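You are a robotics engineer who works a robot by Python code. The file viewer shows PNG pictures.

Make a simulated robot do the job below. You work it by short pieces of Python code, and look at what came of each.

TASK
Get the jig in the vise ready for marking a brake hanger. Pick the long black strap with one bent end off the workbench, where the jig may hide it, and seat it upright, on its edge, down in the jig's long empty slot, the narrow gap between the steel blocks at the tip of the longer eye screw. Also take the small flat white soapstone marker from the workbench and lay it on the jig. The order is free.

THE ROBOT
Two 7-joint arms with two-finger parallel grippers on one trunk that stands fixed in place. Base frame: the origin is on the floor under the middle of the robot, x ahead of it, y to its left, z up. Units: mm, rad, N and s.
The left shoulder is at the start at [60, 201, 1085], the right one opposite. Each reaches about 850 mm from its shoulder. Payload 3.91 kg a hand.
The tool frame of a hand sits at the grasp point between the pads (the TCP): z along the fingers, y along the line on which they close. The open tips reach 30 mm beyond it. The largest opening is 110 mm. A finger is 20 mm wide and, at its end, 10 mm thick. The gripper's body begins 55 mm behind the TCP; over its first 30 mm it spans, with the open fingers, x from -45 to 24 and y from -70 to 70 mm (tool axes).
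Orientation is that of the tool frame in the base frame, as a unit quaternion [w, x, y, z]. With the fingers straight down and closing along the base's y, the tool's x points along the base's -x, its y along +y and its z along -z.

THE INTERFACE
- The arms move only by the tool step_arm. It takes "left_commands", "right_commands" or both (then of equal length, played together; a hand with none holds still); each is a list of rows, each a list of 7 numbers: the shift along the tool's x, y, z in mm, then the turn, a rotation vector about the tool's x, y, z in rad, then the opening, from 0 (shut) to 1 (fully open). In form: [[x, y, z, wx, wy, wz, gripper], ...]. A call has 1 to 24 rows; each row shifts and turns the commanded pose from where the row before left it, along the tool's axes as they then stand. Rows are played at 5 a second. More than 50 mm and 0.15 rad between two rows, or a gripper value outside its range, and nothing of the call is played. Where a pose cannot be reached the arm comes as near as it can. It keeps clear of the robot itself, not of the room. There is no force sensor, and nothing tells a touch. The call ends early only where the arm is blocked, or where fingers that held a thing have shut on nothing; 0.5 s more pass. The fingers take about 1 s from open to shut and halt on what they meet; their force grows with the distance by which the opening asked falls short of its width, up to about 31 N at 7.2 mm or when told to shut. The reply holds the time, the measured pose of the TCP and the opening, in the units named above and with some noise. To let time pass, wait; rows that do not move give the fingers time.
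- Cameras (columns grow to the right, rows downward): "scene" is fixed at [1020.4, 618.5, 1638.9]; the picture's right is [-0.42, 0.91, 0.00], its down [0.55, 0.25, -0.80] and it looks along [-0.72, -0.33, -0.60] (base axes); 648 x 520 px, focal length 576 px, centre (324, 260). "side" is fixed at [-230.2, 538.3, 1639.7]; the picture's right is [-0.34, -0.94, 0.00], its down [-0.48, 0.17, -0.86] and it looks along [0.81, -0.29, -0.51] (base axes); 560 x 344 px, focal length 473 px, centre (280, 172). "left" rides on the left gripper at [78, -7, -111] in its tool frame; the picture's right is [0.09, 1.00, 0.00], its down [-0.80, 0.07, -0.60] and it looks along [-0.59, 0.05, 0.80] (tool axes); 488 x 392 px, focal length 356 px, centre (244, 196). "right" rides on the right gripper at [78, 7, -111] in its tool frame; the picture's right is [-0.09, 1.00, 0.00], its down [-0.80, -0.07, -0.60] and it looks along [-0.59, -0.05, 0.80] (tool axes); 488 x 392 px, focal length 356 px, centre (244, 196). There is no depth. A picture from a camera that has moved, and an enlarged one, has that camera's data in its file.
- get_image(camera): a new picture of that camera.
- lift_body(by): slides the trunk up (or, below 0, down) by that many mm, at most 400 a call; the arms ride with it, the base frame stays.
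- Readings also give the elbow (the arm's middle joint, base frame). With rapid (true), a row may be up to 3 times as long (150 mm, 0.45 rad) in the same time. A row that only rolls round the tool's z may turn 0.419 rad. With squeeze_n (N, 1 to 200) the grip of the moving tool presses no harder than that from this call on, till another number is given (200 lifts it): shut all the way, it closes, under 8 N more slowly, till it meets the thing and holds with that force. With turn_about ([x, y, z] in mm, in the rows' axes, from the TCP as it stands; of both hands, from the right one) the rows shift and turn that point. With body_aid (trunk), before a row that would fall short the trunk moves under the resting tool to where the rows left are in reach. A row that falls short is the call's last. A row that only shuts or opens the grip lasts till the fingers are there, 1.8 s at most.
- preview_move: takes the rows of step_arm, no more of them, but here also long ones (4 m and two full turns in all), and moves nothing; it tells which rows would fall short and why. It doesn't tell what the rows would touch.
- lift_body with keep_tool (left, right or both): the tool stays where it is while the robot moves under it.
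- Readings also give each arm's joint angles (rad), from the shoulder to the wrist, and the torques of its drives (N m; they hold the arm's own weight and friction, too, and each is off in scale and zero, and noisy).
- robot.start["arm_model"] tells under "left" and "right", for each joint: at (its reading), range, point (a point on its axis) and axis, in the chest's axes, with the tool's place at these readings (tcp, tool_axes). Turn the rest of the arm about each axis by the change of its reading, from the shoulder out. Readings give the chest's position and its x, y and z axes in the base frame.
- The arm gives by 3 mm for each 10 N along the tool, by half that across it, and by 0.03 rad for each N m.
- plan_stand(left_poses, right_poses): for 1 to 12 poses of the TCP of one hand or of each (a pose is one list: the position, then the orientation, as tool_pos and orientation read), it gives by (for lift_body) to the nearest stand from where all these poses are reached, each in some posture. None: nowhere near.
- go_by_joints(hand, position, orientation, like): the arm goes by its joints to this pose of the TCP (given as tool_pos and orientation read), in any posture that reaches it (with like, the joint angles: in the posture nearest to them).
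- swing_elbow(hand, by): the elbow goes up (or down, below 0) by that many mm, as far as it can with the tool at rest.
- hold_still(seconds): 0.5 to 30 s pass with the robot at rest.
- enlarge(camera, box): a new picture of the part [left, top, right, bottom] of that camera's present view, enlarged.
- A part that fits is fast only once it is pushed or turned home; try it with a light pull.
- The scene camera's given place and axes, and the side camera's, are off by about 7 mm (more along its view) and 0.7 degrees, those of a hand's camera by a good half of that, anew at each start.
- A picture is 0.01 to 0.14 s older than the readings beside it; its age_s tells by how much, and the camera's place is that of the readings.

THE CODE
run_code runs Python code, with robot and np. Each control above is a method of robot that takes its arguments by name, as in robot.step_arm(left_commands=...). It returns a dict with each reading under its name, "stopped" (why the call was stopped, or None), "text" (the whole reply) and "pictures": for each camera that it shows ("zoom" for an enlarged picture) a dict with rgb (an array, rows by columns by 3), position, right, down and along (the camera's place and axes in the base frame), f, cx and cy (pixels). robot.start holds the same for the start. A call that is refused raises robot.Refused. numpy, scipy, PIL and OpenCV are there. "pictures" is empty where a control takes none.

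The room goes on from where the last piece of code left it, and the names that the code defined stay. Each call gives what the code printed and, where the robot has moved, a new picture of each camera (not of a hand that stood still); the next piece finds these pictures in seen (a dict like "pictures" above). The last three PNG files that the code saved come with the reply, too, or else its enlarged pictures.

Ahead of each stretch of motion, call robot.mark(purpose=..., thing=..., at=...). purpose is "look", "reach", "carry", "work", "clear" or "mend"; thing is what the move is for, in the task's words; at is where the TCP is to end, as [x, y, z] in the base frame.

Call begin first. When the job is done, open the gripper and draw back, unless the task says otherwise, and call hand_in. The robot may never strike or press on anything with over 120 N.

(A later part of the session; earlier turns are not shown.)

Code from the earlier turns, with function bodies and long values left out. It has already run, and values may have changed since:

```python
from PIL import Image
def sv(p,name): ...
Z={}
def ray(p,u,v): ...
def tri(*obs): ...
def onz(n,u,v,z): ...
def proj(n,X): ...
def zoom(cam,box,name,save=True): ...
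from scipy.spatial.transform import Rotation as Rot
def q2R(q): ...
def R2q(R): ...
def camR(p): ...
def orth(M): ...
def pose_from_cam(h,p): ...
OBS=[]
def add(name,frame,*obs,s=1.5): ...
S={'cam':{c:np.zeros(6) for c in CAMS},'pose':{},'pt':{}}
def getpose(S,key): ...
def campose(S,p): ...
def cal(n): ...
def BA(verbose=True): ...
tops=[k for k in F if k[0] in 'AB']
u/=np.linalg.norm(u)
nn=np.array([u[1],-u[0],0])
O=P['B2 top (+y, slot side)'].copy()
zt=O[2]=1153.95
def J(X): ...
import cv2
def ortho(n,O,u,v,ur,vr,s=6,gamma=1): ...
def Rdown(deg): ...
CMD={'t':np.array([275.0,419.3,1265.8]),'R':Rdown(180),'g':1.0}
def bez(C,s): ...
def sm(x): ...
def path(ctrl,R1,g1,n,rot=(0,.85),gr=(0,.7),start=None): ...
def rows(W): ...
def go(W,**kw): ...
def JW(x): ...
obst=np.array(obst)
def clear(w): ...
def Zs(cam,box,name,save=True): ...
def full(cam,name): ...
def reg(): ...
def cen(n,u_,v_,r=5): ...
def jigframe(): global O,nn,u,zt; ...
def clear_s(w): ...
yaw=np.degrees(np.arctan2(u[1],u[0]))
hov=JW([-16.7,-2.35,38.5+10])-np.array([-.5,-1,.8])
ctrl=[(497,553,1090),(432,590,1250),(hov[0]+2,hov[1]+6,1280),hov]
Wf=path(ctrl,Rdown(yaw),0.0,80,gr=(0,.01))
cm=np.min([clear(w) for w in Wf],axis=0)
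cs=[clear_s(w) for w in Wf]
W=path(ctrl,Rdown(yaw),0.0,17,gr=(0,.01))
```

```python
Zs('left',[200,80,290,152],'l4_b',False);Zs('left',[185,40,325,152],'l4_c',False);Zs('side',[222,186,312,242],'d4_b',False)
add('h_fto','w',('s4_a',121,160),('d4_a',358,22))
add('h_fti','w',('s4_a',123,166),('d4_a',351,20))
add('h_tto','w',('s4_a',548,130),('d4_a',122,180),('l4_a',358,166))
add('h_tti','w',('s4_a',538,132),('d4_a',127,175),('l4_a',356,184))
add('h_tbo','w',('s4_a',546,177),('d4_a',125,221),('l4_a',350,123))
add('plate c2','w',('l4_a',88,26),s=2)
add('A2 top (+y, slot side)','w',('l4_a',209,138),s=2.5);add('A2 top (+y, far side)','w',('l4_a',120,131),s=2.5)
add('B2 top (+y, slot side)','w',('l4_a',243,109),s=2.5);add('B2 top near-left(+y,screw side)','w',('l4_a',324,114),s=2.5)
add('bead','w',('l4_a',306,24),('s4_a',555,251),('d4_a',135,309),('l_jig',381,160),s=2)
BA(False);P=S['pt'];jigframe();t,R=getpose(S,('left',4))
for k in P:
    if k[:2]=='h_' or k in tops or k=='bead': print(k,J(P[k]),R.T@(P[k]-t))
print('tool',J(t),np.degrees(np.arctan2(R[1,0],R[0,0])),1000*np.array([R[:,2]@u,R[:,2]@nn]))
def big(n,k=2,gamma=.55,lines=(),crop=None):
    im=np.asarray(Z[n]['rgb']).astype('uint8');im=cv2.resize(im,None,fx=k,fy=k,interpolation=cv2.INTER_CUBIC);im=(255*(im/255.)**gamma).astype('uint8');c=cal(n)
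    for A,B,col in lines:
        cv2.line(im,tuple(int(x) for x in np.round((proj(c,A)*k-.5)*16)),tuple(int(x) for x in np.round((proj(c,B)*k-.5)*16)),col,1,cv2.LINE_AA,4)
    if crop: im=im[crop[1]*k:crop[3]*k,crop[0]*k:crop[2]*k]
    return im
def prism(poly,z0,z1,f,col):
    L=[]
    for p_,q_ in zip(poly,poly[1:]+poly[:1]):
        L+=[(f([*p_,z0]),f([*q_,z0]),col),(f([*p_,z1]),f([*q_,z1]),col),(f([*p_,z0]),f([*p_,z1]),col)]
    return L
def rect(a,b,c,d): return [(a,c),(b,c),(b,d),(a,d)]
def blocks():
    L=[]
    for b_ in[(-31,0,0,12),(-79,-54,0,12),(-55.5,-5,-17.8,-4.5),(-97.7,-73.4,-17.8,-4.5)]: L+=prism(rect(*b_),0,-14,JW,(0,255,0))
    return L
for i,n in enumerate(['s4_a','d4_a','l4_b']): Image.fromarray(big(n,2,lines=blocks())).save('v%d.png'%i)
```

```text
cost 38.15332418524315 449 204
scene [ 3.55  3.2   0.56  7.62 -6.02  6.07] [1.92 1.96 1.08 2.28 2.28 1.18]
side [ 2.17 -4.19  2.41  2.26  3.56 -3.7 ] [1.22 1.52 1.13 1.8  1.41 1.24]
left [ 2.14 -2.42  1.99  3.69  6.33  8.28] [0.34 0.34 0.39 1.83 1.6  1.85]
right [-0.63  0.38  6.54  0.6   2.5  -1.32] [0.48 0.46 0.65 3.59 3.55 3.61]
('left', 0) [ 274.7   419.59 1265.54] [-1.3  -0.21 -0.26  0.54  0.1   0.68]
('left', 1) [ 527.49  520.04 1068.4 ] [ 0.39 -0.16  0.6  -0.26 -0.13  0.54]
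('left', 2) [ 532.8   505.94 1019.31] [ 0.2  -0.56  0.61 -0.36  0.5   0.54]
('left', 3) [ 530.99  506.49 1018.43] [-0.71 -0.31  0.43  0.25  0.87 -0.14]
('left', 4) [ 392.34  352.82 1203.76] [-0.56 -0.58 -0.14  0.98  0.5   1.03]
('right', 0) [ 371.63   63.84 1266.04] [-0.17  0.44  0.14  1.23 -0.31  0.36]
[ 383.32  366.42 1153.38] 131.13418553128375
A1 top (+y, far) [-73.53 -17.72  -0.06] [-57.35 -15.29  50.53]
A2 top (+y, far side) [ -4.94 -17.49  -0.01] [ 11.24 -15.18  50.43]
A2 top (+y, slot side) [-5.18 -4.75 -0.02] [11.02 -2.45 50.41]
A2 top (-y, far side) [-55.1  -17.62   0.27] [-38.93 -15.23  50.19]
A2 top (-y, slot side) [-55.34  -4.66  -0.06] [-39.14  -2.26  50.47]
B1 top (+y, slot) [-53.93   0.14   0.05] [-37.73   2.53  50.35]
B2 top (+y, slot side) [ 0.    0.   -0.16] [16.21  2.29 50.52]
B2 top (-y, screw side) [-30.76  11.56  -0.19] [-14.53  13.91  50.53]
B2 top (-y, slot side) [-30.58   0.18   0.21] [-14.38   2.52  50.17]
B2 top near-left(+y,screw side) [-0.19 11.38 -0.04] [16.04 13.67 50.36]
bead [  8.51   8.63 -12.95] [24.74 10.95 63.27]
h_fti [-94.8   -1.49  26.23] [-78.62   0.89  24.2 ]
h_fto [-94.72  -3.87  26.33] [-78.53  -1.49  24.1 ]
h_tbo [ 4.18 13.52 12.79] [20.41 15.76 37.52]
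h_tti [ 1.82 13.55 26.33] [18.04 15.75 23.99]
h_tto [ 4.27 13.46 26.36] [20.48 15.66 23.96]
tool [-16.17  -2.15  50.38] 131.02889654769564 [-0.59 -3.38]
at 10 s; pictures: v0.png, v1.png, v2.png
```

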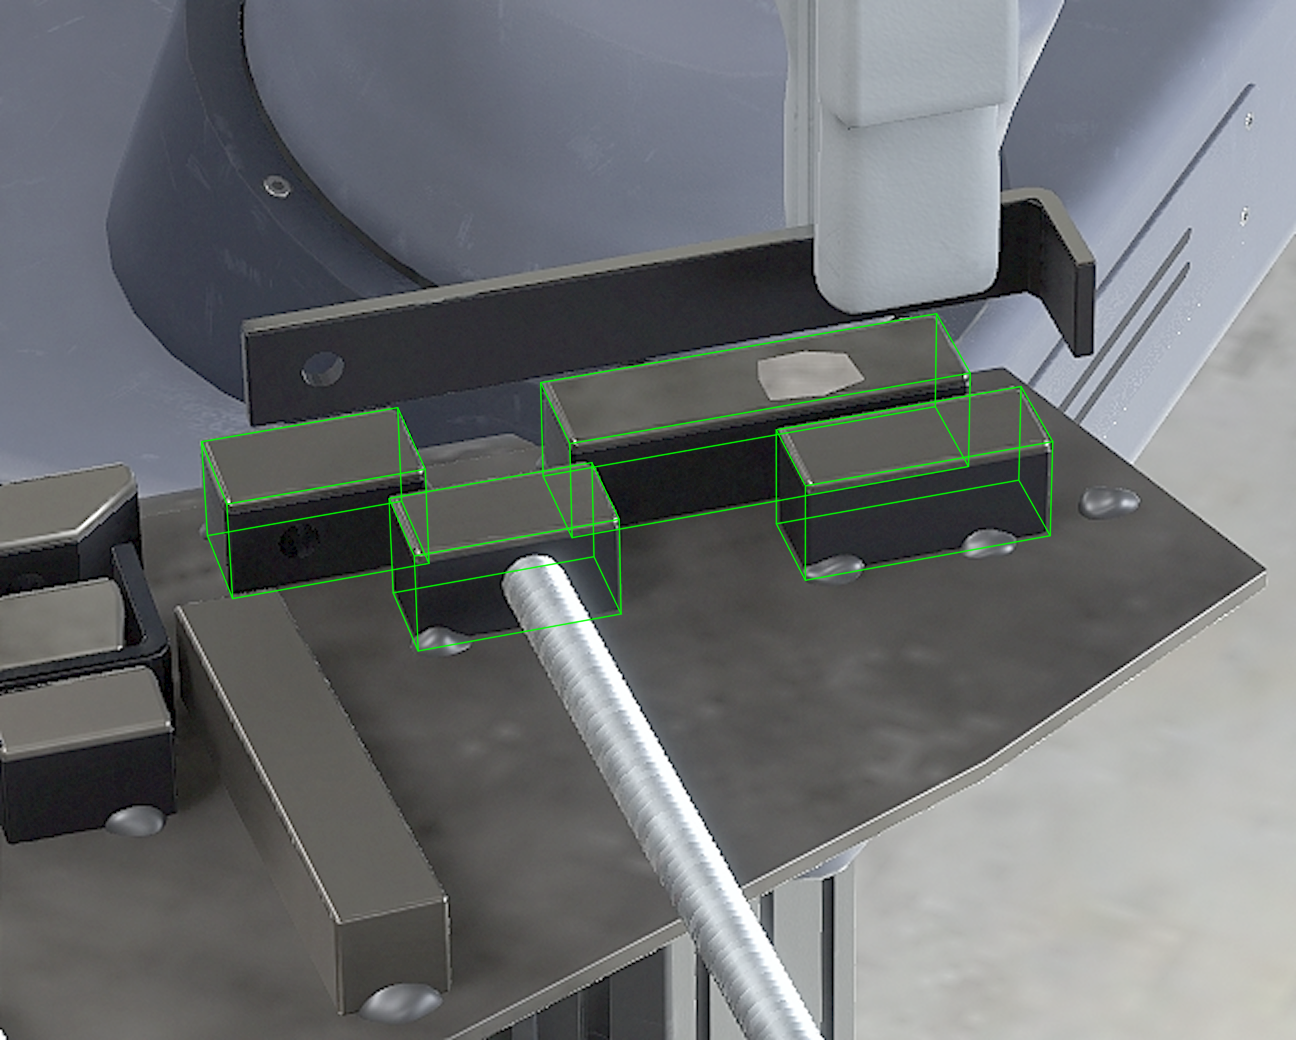

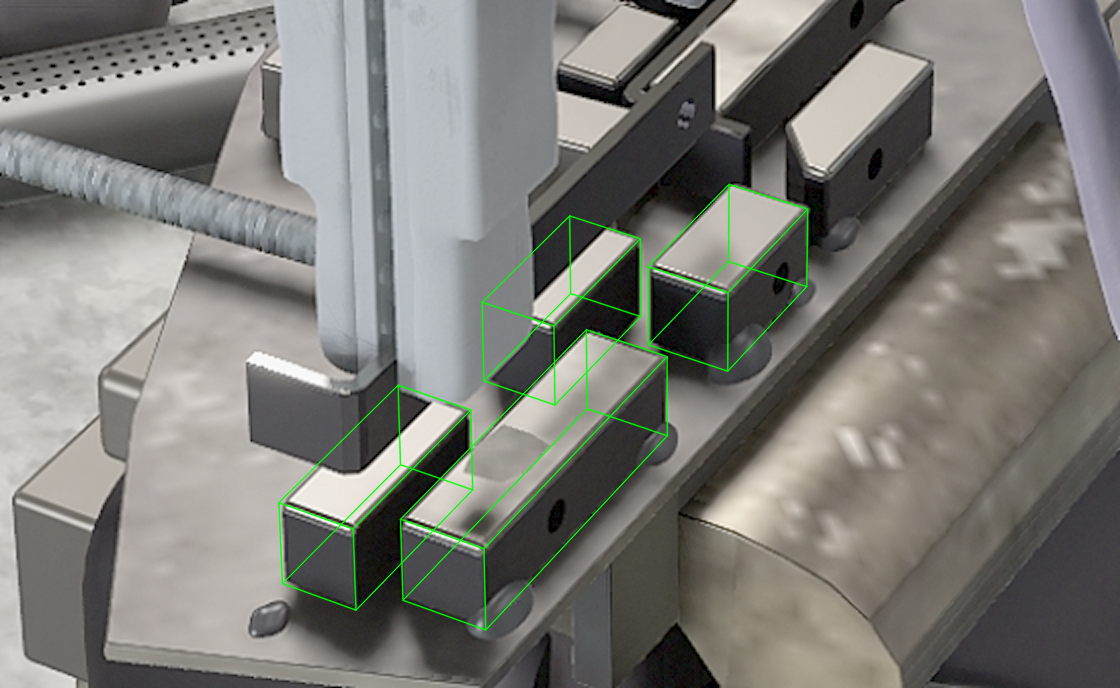

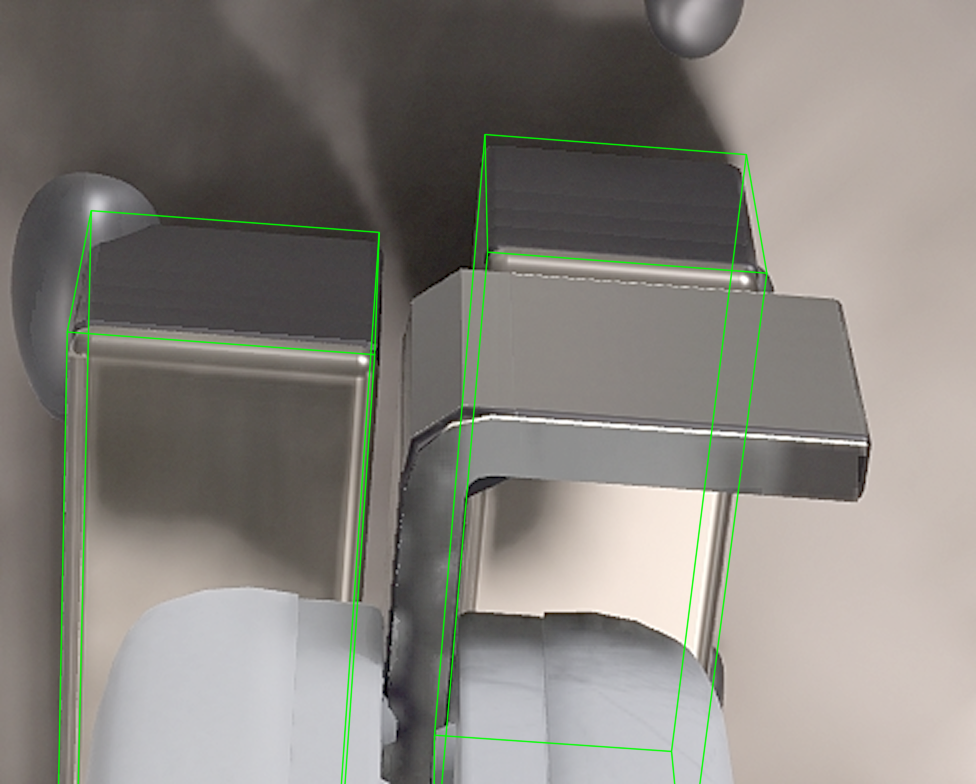

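```python
def Rz(a): return Rot.from_rotvec([0,0,a]).as_matrix()
tg=CMD['t']-0.3*u+0.2*nn+np.array([0,0,-10.8])
r=go(path([tg],Rz(.003)@CMD['R'],0.0,4));reg()
Zs('left',[200,80,290,152],'l5_b');Zs('scene',[266,212,374,298],'s5_a');Zs('side',[220,190,310,246],'d5_a');
```

```text
stopped None time 11.2 cmd [ 393.31  353.17 1192.34] read [391.7, 352.3, 1194.4] rot err mrad [-3.64  1.65 -1.09] w 1.5 elbow [82.0, 322.7, 1398.2] tq [-2.58, -7.72, 2.29, -5.93, 0.15, -0.22, -0.01] chest [1.4, 0.9, 1085.0]
pose from cam [ 391.37  353.67 1195.53] [-2.97  2.26 -1.99]
at 11 s; pictures: scene, left, side, l5_b.png, s5_a.png, d5_a.png
```

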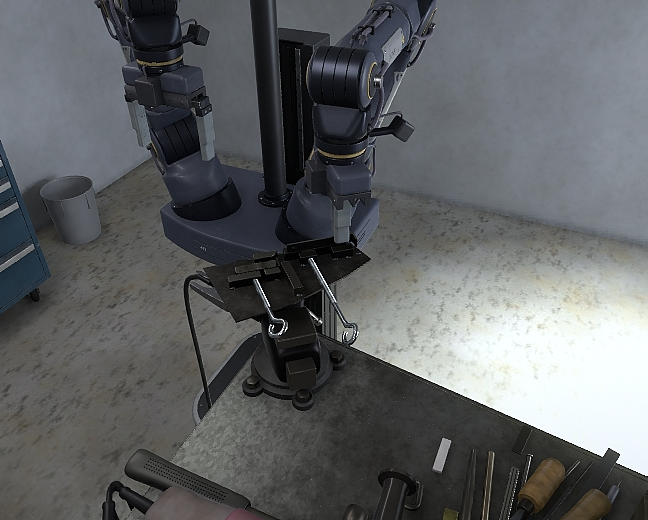

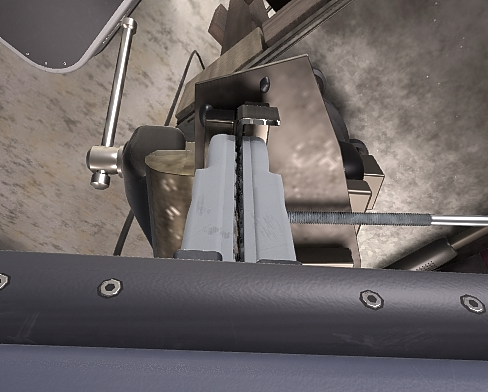

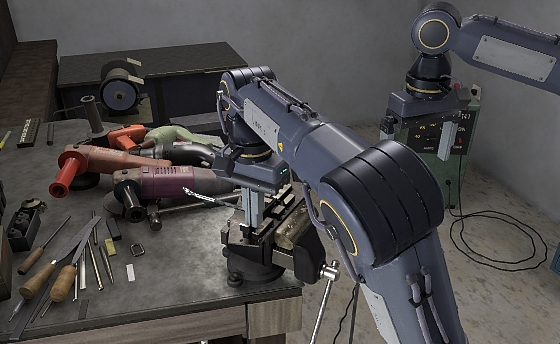

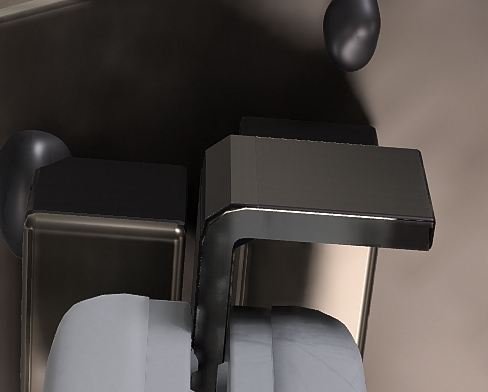

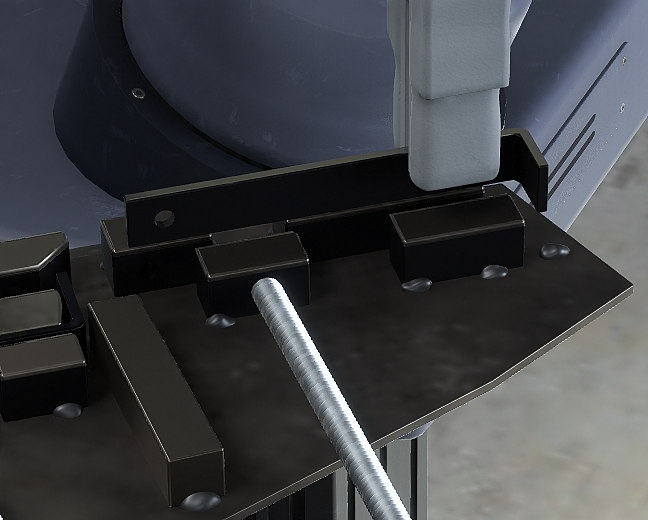

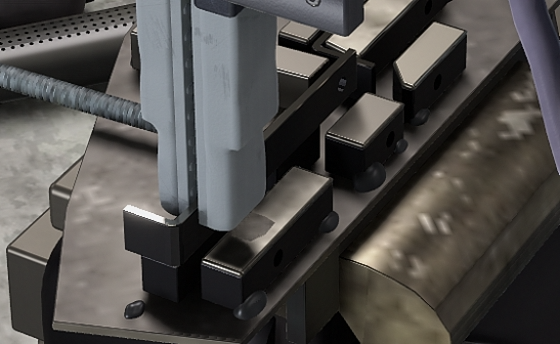

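```python
def tric(*obs):
    A=np.zeros((3,3));b=np.zeros(3);Rr=[]
    for n,u_,v_ in obs:
        o,d=ray(cal(n),u_,v_);M=np.eye(3)-np.outer(d,d);A+=M;b+=M@o;Rr.append((o,M))
    x=np.linalg.solve(A,b);return J(x),np.array([np.linalg.norm(M@(x-o)) for o,M in Rr])
print('fto',tric(('s5_a',124,194),('d5_a',357,49)))
print('fti',tric(('s5_a',126,200),('d5_a',350,47)))
print('tto',tric(('s5_a',548,164),('d5_a',122,209)))
print('tti',tric(('s5_a',538,166),('d5_a',127,204)))
print('tbo',tric(('s5_a',546,211),('d5_a',126,249)))
add('A2 top (+y, slot side)','w',('l5_b',185,225),s=4);add('A2 top (+y, far side)','w',('l5_b',25,215),s=4)
add('bead','w',('l5_b',353,31),s=4)
add('plate c2','w',('left5',195,78),s=1);add('plate c1','w',('left5',308,54),('left4',305,47),s=1)
BA(False);P=S['pt'];jigframe();t,R=getpose(S,('left',5))
print('tool',J(t),np.degrees(np.arctan2(R[1,0],R[0,0])),1000*np.array([R[:,2]@u,R[:,2]@nn]))
SP=[(-78.6,-1.45),(18.5,-1.45),(20.5,.6),(20.5,15.7),(18,15.7),(18,1.05),(-78.6,1.05)]
for p_ in SP: print(J(t+R@np.array([*p_,37.5])))
L=blocks()+prism(SP,24,37.5,lambda x:t+R@np.array(x),(255,60,60))
for i,n in enumerate(['s5_a','d5_a','l5_b']): Image.fromarray(big(n,2,lines=L)).save('v%d.png'%i)
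```

```text
fto (array([-94.56,  -3.6 ,  16.85]), array([0.05, 0.05]))
fti (array([-94.64,  -1.22,  16.74]), array([0.04, 0.04]))
tto (array([ 4.52, 13.83, 16.76]), array([0.15, 0.15]))
tti (array([ 1.98, 13.89, 16.75]), array([0.12, 0.12]))
tbo (array([ 4.3 , 13.52,  3.07]), array([0.07, 0.07]))
cost 51.95425515448319 473 210
  big ('plate c2', 'w', 'left5', 195, 78, 1) [0.17 5.64]
scene [ 3.27  3.17  0.47  7.69 -5.63  6.06] [1.91 1.96 1.08 2.27 2.26 1.17]
side [ 2.38 -3.92  2.27  2.52  3.37 -3.68] [1.2  1.49 1.12 1.78 1.4  1.24]
left [ 2.17 -2.49  2.01  3.32  6.29  8.41] [0.34 0.34 0.39 1.81 1.6  1.84]
right [-0.63  0.33  6.56  0.5   2.54 -1.27] [0.48 0.46 0.65 3.58 3.55 3.61]
('left', 0) [ 274.5   419.57 1265.56] [-1.5  -0.23 -0.24  0.55  0.17  0.73]
('left', 1) [ 527.42  520.05 1068.41] [ 0.32 -0.15  0.61 -0.23 -0.09  0.54]
('left', 2) [ 532.74  505.94 1019.32] [ 0.14 -0.56  0.62 -0.35  0.54  0.56]
('left', 3) [ 530.99  506.49 1018.43] [-0.71 -0.31  0.43  0.25  0.87 -0.14]
('left', 4) [ 392.24  352.75 1203.72] [-0.66 -0.65 -0.18  0.92  0.47  0.86]
('left', 5) [ 391.96  353.11 1194.94] [ 0.26  0.81  0.54  0.33  0.18 -0.38]
('right', 0) [ 371.54   63.82 1266.06] [-0.26  0.42  0.16  1.23 -0.32  0.36]
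[ 383.19  366.4  1153.39] 131.12356016359115
tool [-15.79  -2.13  41.55] 131.20404841127421 [-1.3  -3.56]
[-94.44  -3.61   4.16]
[ 2.66 -3.74  4.03]
[ 4.66 -1.7   4.02]
[ 4.69 13.4   3.97]
[ 2.19 13.41  3.97]
[ 2.17 -1.24  4.02]
[-94.43  -1.11   4.15]
at 11 s; pictures: v0.png, v1.png, v2.png
```

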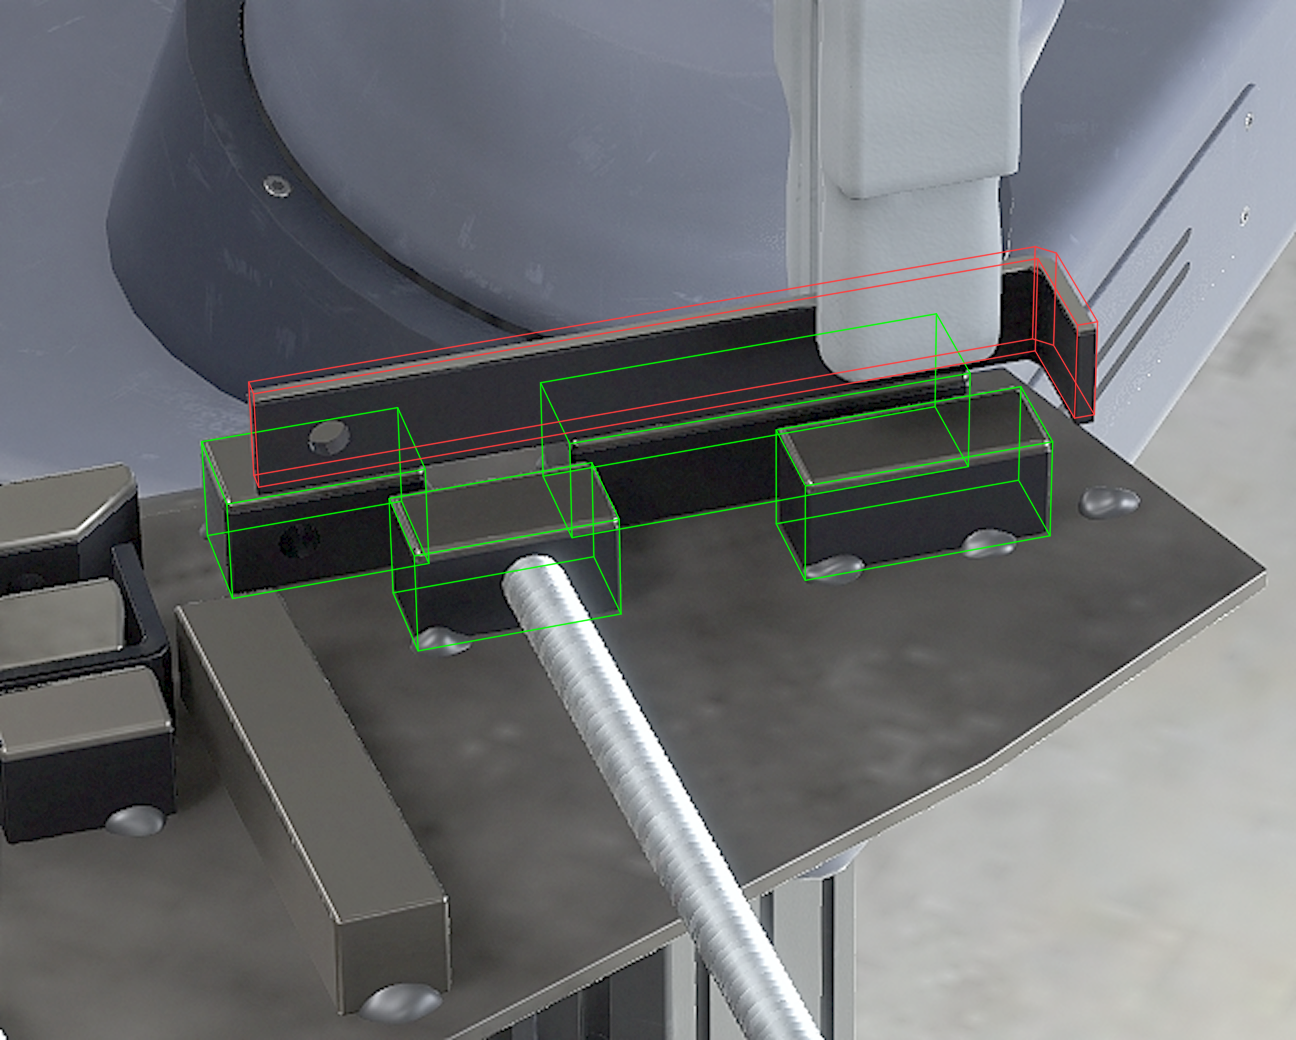

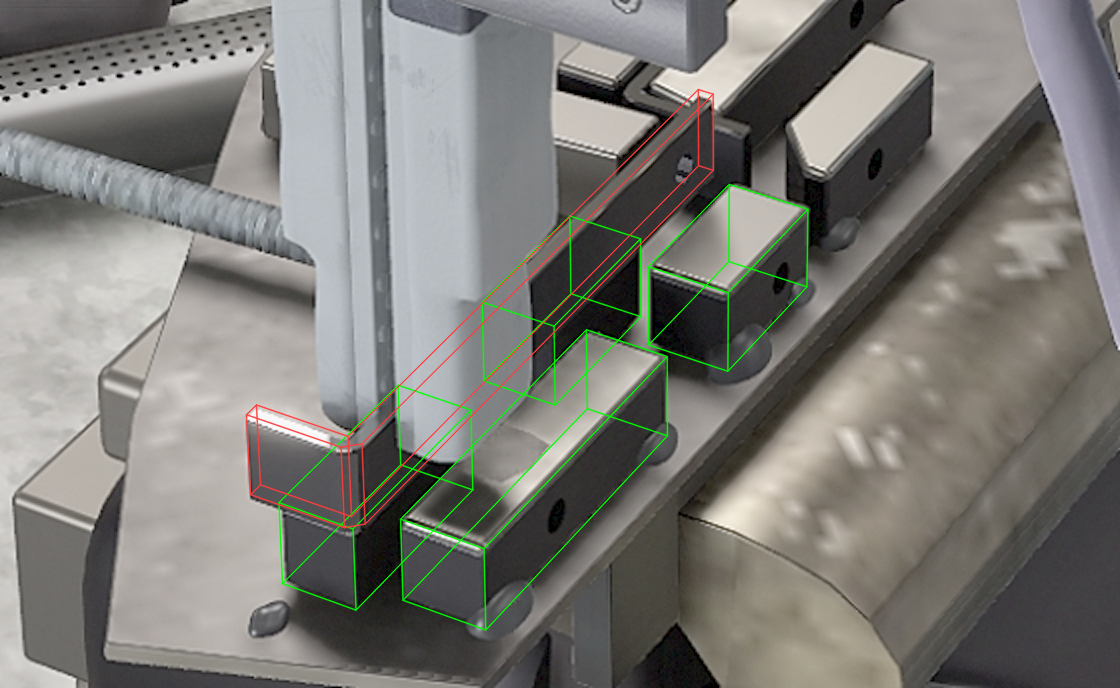

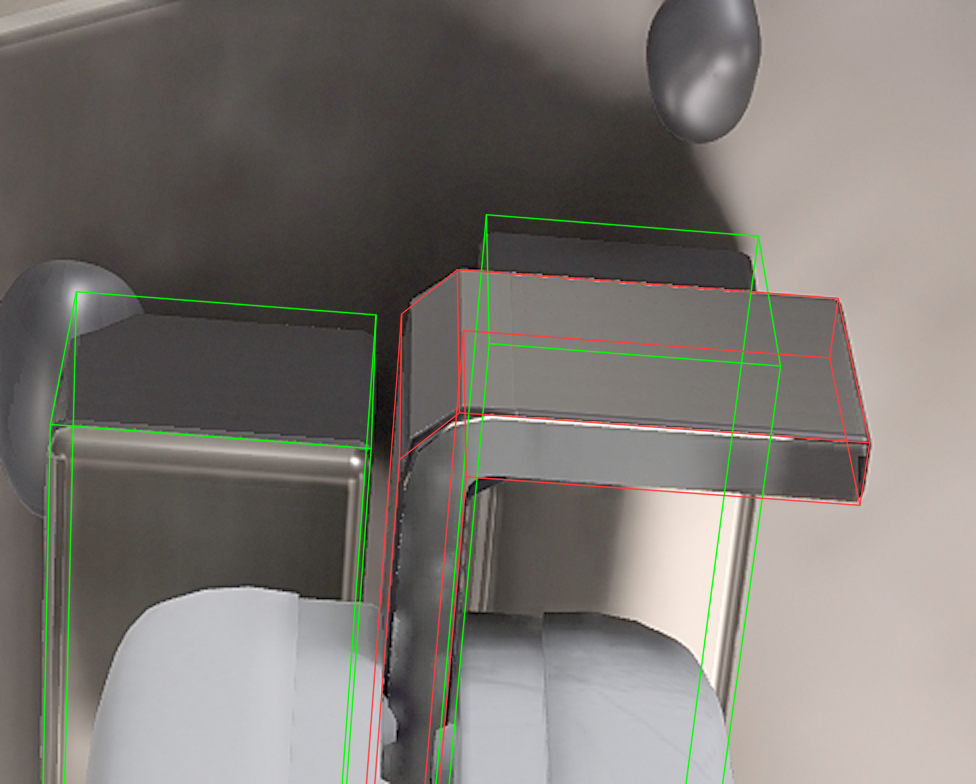

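```python
OBS[:]=[o for o in OBS if not(o[0]=='plate c2' and o[2]=='left5')]
tg=CMD['t']-0.6*u+0.1*nn+np.array([0,0,-10.0])
r=go(path([tg],CMD['R'],0.0,5))
Zs('left',[200,80,290,152],'l6_b');Zs('scene',[266,212,374,298],'s6_a');Zs('side',[220,190,310,246],'d6_a');
```

```text
stopped None time 12.5 cmd [ 393.78  352.78 1182.34] read [392.7, 351.8, 1182.7] rot err mrad [-3.64  1.65 -1.09] w 1.5 elbow [79.9, 321.0, 1397.2] tq [-2.36, -7.93, 2.06, -5.95, 0.07, -0.11, -0.05] chest [1.4, 0.9, 1085.0]
at 12 s; pictures: scene, left, side, l6_b.png, s6_a.png, d6_a.png
```

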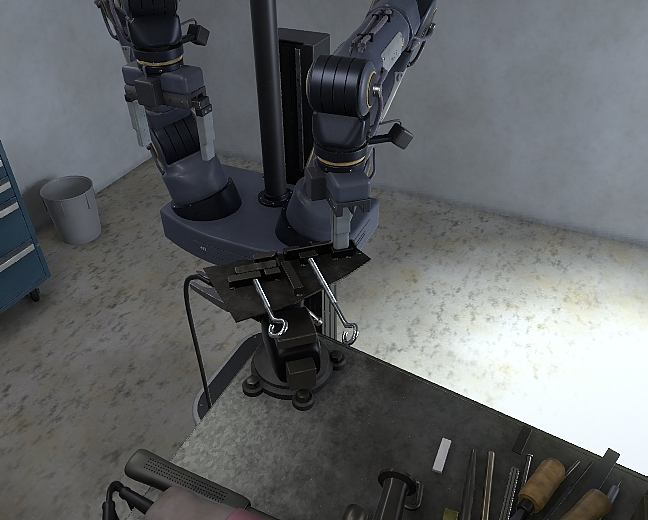

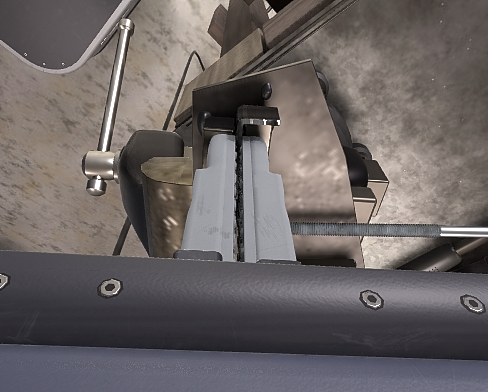

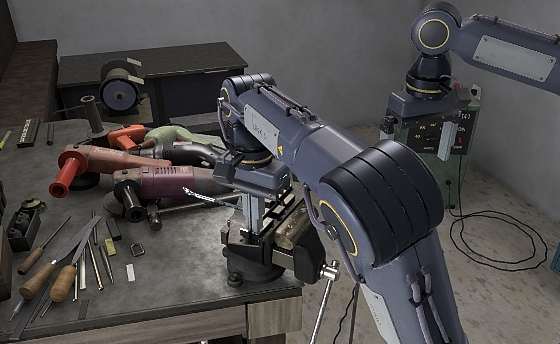

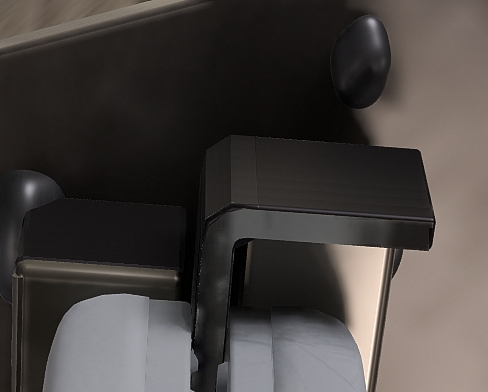

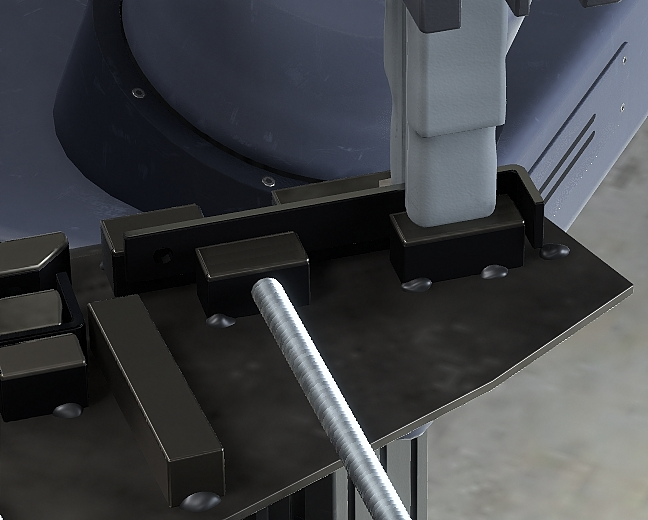

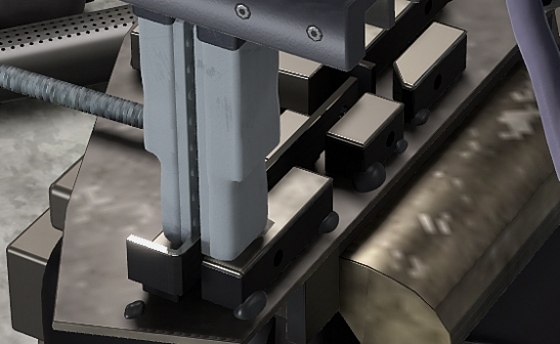

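```python
print('fto',tric(('s6_a',123,231),('d6_a',358,78)),'tto',tric(('s6_a',544,201),('d6_a',126,239)))
robot.mark(purpose='clear',thing='long black strap',at=[float(x) for x in CMD['t']+[0,0,12]])
t0=CMD['t'].copy();R0=CMD['R']
W=[{'t':t0+[0,0,dz],'R':R0,'g':g_} for dz,g_ in[(0,.13),(3,.17),(8,.22),(12,.26)]]
r=go(W);reg()
Zs('left',[170,80,320,265],'l7_b');Zs('scene',[266,212,374,298],'s7_a');Zs('side',[220,190,310,246],'d7_a');
```

```text
fto (array([-95.26,  -3.61,   6.24]), array([0.02, 0.02])) tto (array([ 3.78, 13.63,  6.13]), array([0.03, 0.03]))
stopped None time 14.1 cmd [ 393.78  352.78 1194.34] read [394.2, 351.5, 1195.6] rot err mrad [-4.64  4.29  3.37] w 28.4 elbow [80.6, 323.1, 1399.9] tq [-2.86, -8.51, 2.39, -6.15, 0.08, -0.14, 0.03] chest [1.4, 0.9, 1085.0]
pose from cam [ 392.17  351.99 1195.78] [-2.45  2.72  4.51]
at 14 s; pictures: scene, left, side, l7_b.png, s7_a.png, d7_a.png
```

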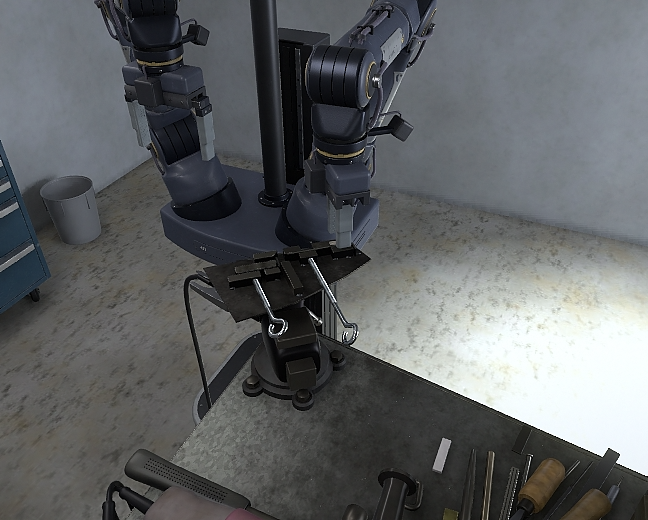

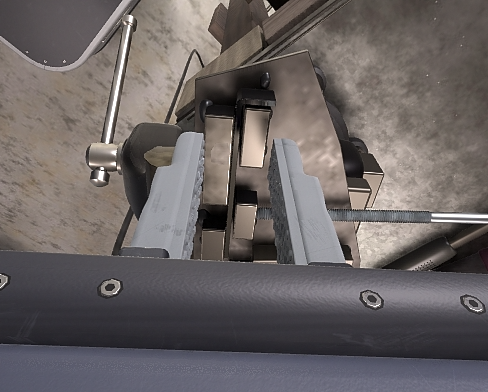

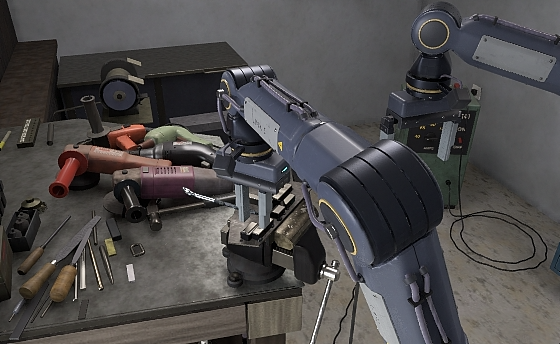

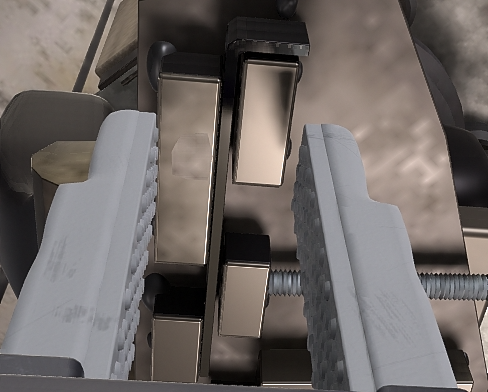

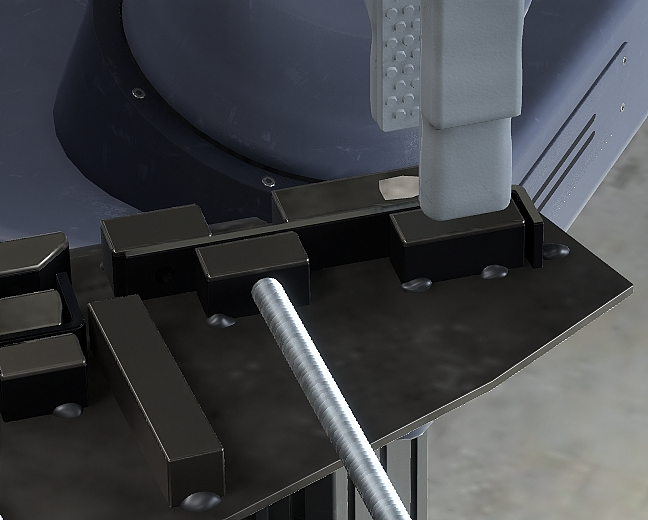

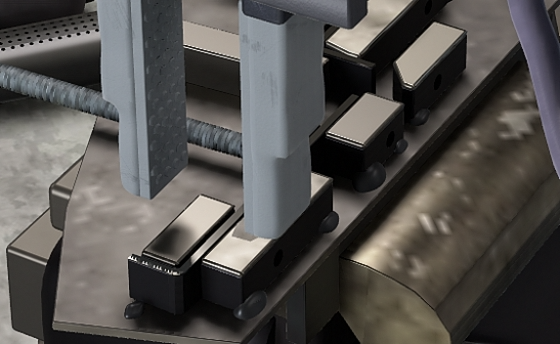

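```python
print('fto',tric(('s7_a',123,252),('d7_a',358,96)),'tto',tric(('s7_a',543,221),('d7_a',127,258)),'tbo',tric(('s7_a',541,267),('d7_a',130,298)))
full('scene','scene7');full('side','side7')
h_=tric(('scene7',398,480),('side7',136,213));print('handle',JW(h_[0]),h_[1])
c=cal('left7');print('edge',[J(onz(c,*x,zt-14)) for x in[(308,51),(324,120),(343,160),(349,205),(355,245)]])
c=cal('left1');print('link',[onz(c,*x,984) for x in[(336,170),(360,148)]],'punch',[onz(c,*x,984) for x in[(366,0),(440,105)]])
mk=np.array([P['mk%d'%i] for i in(1,2,3,4)]);mc=mk.mean(0);md=mk[0]+mk[1]-mk[2]-mk[3];myaw=np.degrees(np.arctan2(md[1],md[0]))%360;print(mc,myaw,np.linalg.norm(md)/2)
ob=[(x,12) for x in np.arange(-31,0.1,1)]+[(x,12) for x in np.arange(-79,-53.9,1)]+[(-64.6+4.7*(n_-11)/99+3.8,n_) for n_ in range(12,80)]+[(x,15) for x in(-31,-28,-25,-11,-8,-5,1,4)]
ob=np.array(ob);E=np.array([(22.3,26.4),(-22.3,52),(-103.6,84.7)])
best=[]
for cu in np.arange(-40,-15,1):
  for cn in np.arange(25,45,1):
    for th in range(-35,1,5):
        a_=np.radians(th);ex=np.array([np.cos(a_),np.sin(a_)]);ey=np.array([-ex[1],ex[0]]);X=np.abs((ob-[cu,cn])@np.stack([ex,ey],1))
        df=np.linalg.norm(np.maximum(0,X-[10,20]),axis=1).min();dm=np.linalg.norm(np.maximum(0,X-[25.5,6]),axis=1).min()
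        cs=np.array([[cu,cn]+sx*25.5*ex+6*ey for sx in(1,-1)]);de=1e9
        for p_,q_ in zip(E[:-1],E[1:]):
            d_=(q_-p_)/np.linalg.norm(q_-p_);de=min(de,((cs-p_)@np.array([-d_[1],d_[0]])).min())
        best.append((min(df,dm,de),cu,cn,th,df,dm,de))
best.sort(reverse=True);print(np.array(best[:4]))
pre=np.array([mc[0],mc[1]+1.3,1036.])
ctrl=[(395,360,1275),(545,590,1270),(pre[0],pre[1],1120),pre]
W=path(ctrl,Rdown(myaw),.26,15,rot=(.1,.85))
for w,r_ in zip(W,rows(W)): print(w['t'],clear(w),np.linalg.norm(r_[:3]).round(1),np.linalg.norm(r_[3:6]).round(3))
```

```text
fto (array([-95.38,  -3.73,  -0.09]), array([0.21, 0.21])) tto (array([ 3.93, 13.34, -0.05]), array([0.17, 0.17])) tbo (array([  3.83,  13.09, -13.87]), array([0.12, 0.12]))
handle [ 653.68  538.   1054.69] [0.12 0.12]
edge [array([ 21.62,  26.12, -14.  ]), array([ -9.86,  40.36, -14.  ]), array([-31.49,  55.51, -14.  ]), array([-60.97,  66.67, -14.  ]), array([-92.27,  78.96, -14.  ])]
link [array([600.59, 536.59, 984.  ]), array([597.5 , 556.34, 984.  ])] punch [array([530.55, 601.87, 984.  ]), array([605.05, 604.34, 984.  ])]
[550.45 568.02 984.41] 180.97255451424974 50.591379845046205
[[  3.87 -29.    42.   -25.     4.66   4.45   3.87]
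 [  3.74 -27.    41.   -25.     3.9    6.48   3.74]
 [  3.7  -28.    41.   -25.     3.7    5.48   4.24]
 [  3.68 -31.    39.   -35.     3.77   3.68   3.69]]
[ 394.11  353.64 1199.61] [ 15.66 100.66 100.66 150.66 140.66] 5.4 0.0
[ 397.48  359.66 1212.89] [ 28.94 113.94 113.94 163.94 153.94] 15.0 0.005
[ 407.05  375.18 1227.15] [ 43.2 128.2 128.2 178.2 168.2] 23.1 0.037
[ 422.34  398.93 1237.07] [ 53.12 136.65 138.12 188.12 178.22] 29.9 0.067
[ 441.67  428.12 1240.83] [ 58.85 137.97 141.61 189.97 183.4 ] 35.2 0.09
[ 463.49  460.19 1237.43] [ 75.86 136.48 131.24 181.72 187.63] 38.9 0.106
[ 486.21  492.53 1225.88] [ 67.85 123.93 118.76 169.24 187.36] 41.2 0.114
[ 507.81  522.04 1205.45] [ 56.59  99.83 105.95 152.54 166.44] 41.9 0.115
[ 525.92  545.31 1176.8 ] [ 63.53  72.8   98.86 132.64 143.86] 41.1 0.108
[ 538.64  560.14 1143.17] [ 76.35  53.98  95.39 111.63 122.24] 38.9 0.095
[ 545.9   567.23 1109.46] [ 84.01  44.8   93.61  93.09 104.01] 35.2 0.074
[ 549.17  569.41 1079.71] [87.13 44.77 94.77 80.11 92.64] 30.0 0.045
[ 550.24  569.53 1056.43] [92.4  44.86 94.89 73.99 88.72] 23.3 0.011
[ 550.44  569.35 1041.36] [97.78 44.68 94.72 72.7  88.3 ] 15.1 0.0
[ 550.45  569.32 1036.  ] [100.15  44.65  94.84  72.67  88.27] 5.4 0.0
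at 14 s; pictures: none, as the robot has not moved
```

```python
pre[2]=1028
ctrl=[(400,368,1262),(540,592,1262),(pre[0],pre[1],1120),pre]
W=path(ctrl,Rdown(myaw),.26,15,rot=(.1,.85));print(np.min([clear(w) for w in W[2:]],axis=0))
robot.mark(purpose='reach',thing='white soapstone marker',at=[float(mc[0]),float(mc[1]),1011.0])
r=go(W);reg()
Zs('left',[175,75,305,190],'l8_a');Zs('scene',[390,400,498,486],'s8_a');Zs('side',[85,235,175,291],'d8_a');
```

```text
[38.79 43.76 93.47 72.67 88.27]
stopped None time 17.4 cmd [ 550.45  569.32 1028.  ] read [549.4, 568.5, 1027.8] rot err mrad [-6.03  3.95 -0.97] w 28.4 elbow [285.7, 403.8, 1238.8] tq [-5.3, -19.07, 1.19, -6.09, 0.13, -0.21, 0.02] chest [2.1, 1.4, 1084.9]
pose from cam [ 548.63  567.38 1030.08] [-5.77  4.84 -0.01]
at 17 s; pictures: scene, left, side, l8_a.png, s8_a.png, d8_a.png
```

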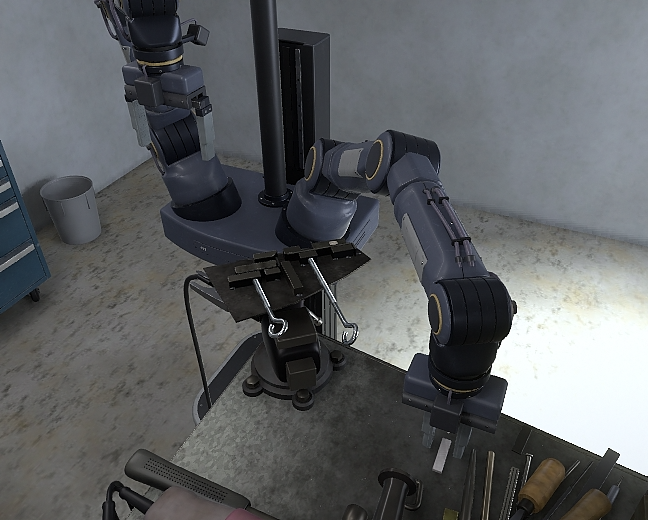

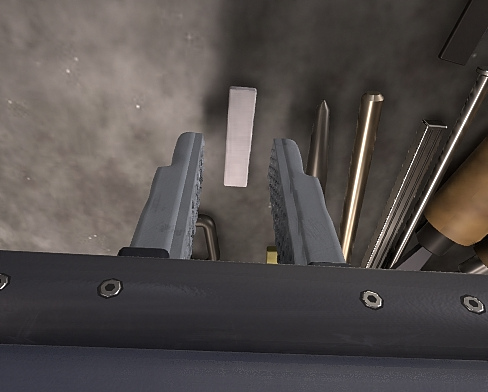

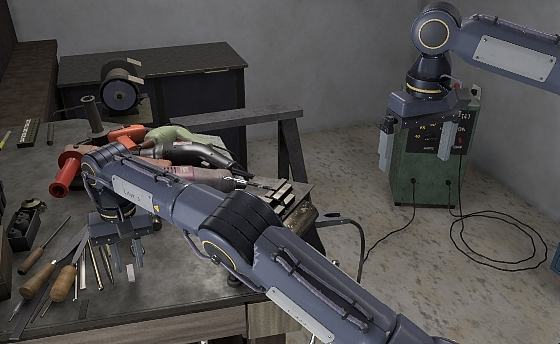

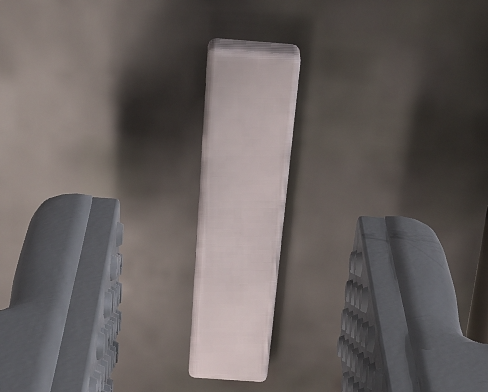

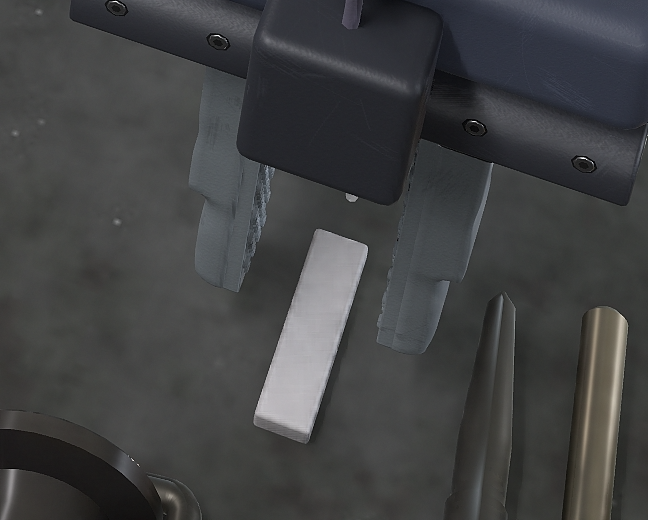

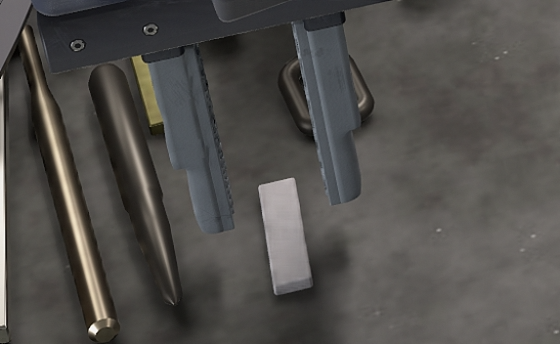

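```python
add('mk1','w',('l8_a',207,49),s=3);add('mk2','w',('l8_a',301,56),s=3);add('mk3','w',('l8_a',266,382),s=3);add('mk4','w',('l8_a',189,377),s=3)
add('b1','left',('s8_a',117,8));add('b3','left',('s8_a',475,128));add('b4','left',('s8_a',584,165))
add('f3','left',('d8_a',150,29));add('f4','left',('d8_a',78,45))
add('spA','w',cen('left8',138,104,3),s=.6)
BA(False);P=S['pt'];jigframe();t,R=getpose(S,('left',8))
mk=np.array([P['mk%d'%i] for i in(1,2,3,4)]);mc=mk.mean(0);print((mk-t)@R,mc,t,[P[k][2] for k in P if k[:2]=='sp'])
```

```text
cost 50.97660173487503 515 222
scene [ 3.95  2.43  0.5   6.88 -6.42  5.65] [1.8  1.82 0.98 2.13 2.14 1.08]
side [ 2.69 -4.29  2.15  2.13  3.   -3.86] [1.14 1.46 1.05 1.73 1.33 1.17]
left [ 2.06 -2.4   1.93  3.87  6.74  8.52] [0.32 0.33 0.36 1.76 1.53 1.76]
right [-0.7   0.41  6.46  0.68  2.69 -1.14] [0.47 0.45 0.63 3.58 3.55 3.59]
('left', 0) [ 274.49  419.55 1265.62] [-1.51 -0.25 -0.18  0.43 -0.05  0.89]
('left', 1) [ 527.3   520.12 1068.44] [ 0.2  -0.08  0.64 -0.22 -0.08  0.62]
('left', 2) [ 532.63  506.03 1019.29] [ 0.03 -0.47  0.59 -0.34  0.51  0.59]
('left', 3) [ 530.99  506.49 1018.43] [-0.71 -0.31  0.43  0.25  0.87 -0.14]
('left', 4) [ 392.26  352.72 1203.69] [-0.64 -0.68 -0.21  0.88  0.45  0.92]
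('left', 5) [ 391.83  353.2  1194.94] [ 0.13  0.9   0.54  0.4   0.22 -0.53]
('left', 7) [ 393.18  351.75 1195.69] [-1.02  0.25  0.09  1.1  -0.78  0.57]
('left', 8) [ 549.31  567.68 1028.87] [-0.09 -0.82  1.07  0.32  0.76  0.32]
('right', 0) [ 371.6    63.86 1266.04] [-0.2   0.46  0.14  1.11 -0.4   0.37]
[ 383.15  366.39 1153.43] 131.1491633041765
[[ 24.14  -5.15  44.82]
 [ 24.2    6.48  44.25]
 [-26.22   6.54  43.88]
 [-26.73  -5.09  44.5 ]] [550.25 568.14 984.5 ] [ 549.31  567.68 1028.87] [np.float64(980.0312652398248), np.float64(980.1393265917027), np.float64(980.1369947967087), np.float64(980.1659826891957), np.float64(980.0309245378642)]
at 17 s; pictures: none, as the robot has not moved
```

```python
tg=CMD['t']+np.array([.9,.4,-18.4])
W=path([tg],CMD['R'],.2,5);W+=[{'t':tg,'R':CMD['R'],'g':0.0}]
r=go(W,squeeze_n=12);reg()
Zs('left',[175,75,305,190],'l9_a');Zs('scene',[390,400,498,486],'s9_a');Zs('side',[85,235,175,291],'d9_a');
```

```text
stopped None time 19.7 cmd [ 551.35  569.72 1009.6 ] read [550.4, 569.8, 1010.6] rot err mrad [-2.03  3.98 -0.97] w 11.5 elbow [283.0, 403.1, 1236.4] tq [-5.38, -18.76, 1.04, -5.86, 0.04, -0.2, -0.02] chest [2.1, 1.3, 1084.9]
pose from cam [ 548.62  569.2  1010.73] [0.87 4.86 0.99]
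at 20 s; pictures: scene, left, side, l9_a.png, s9_a.png, d9_a.png
```

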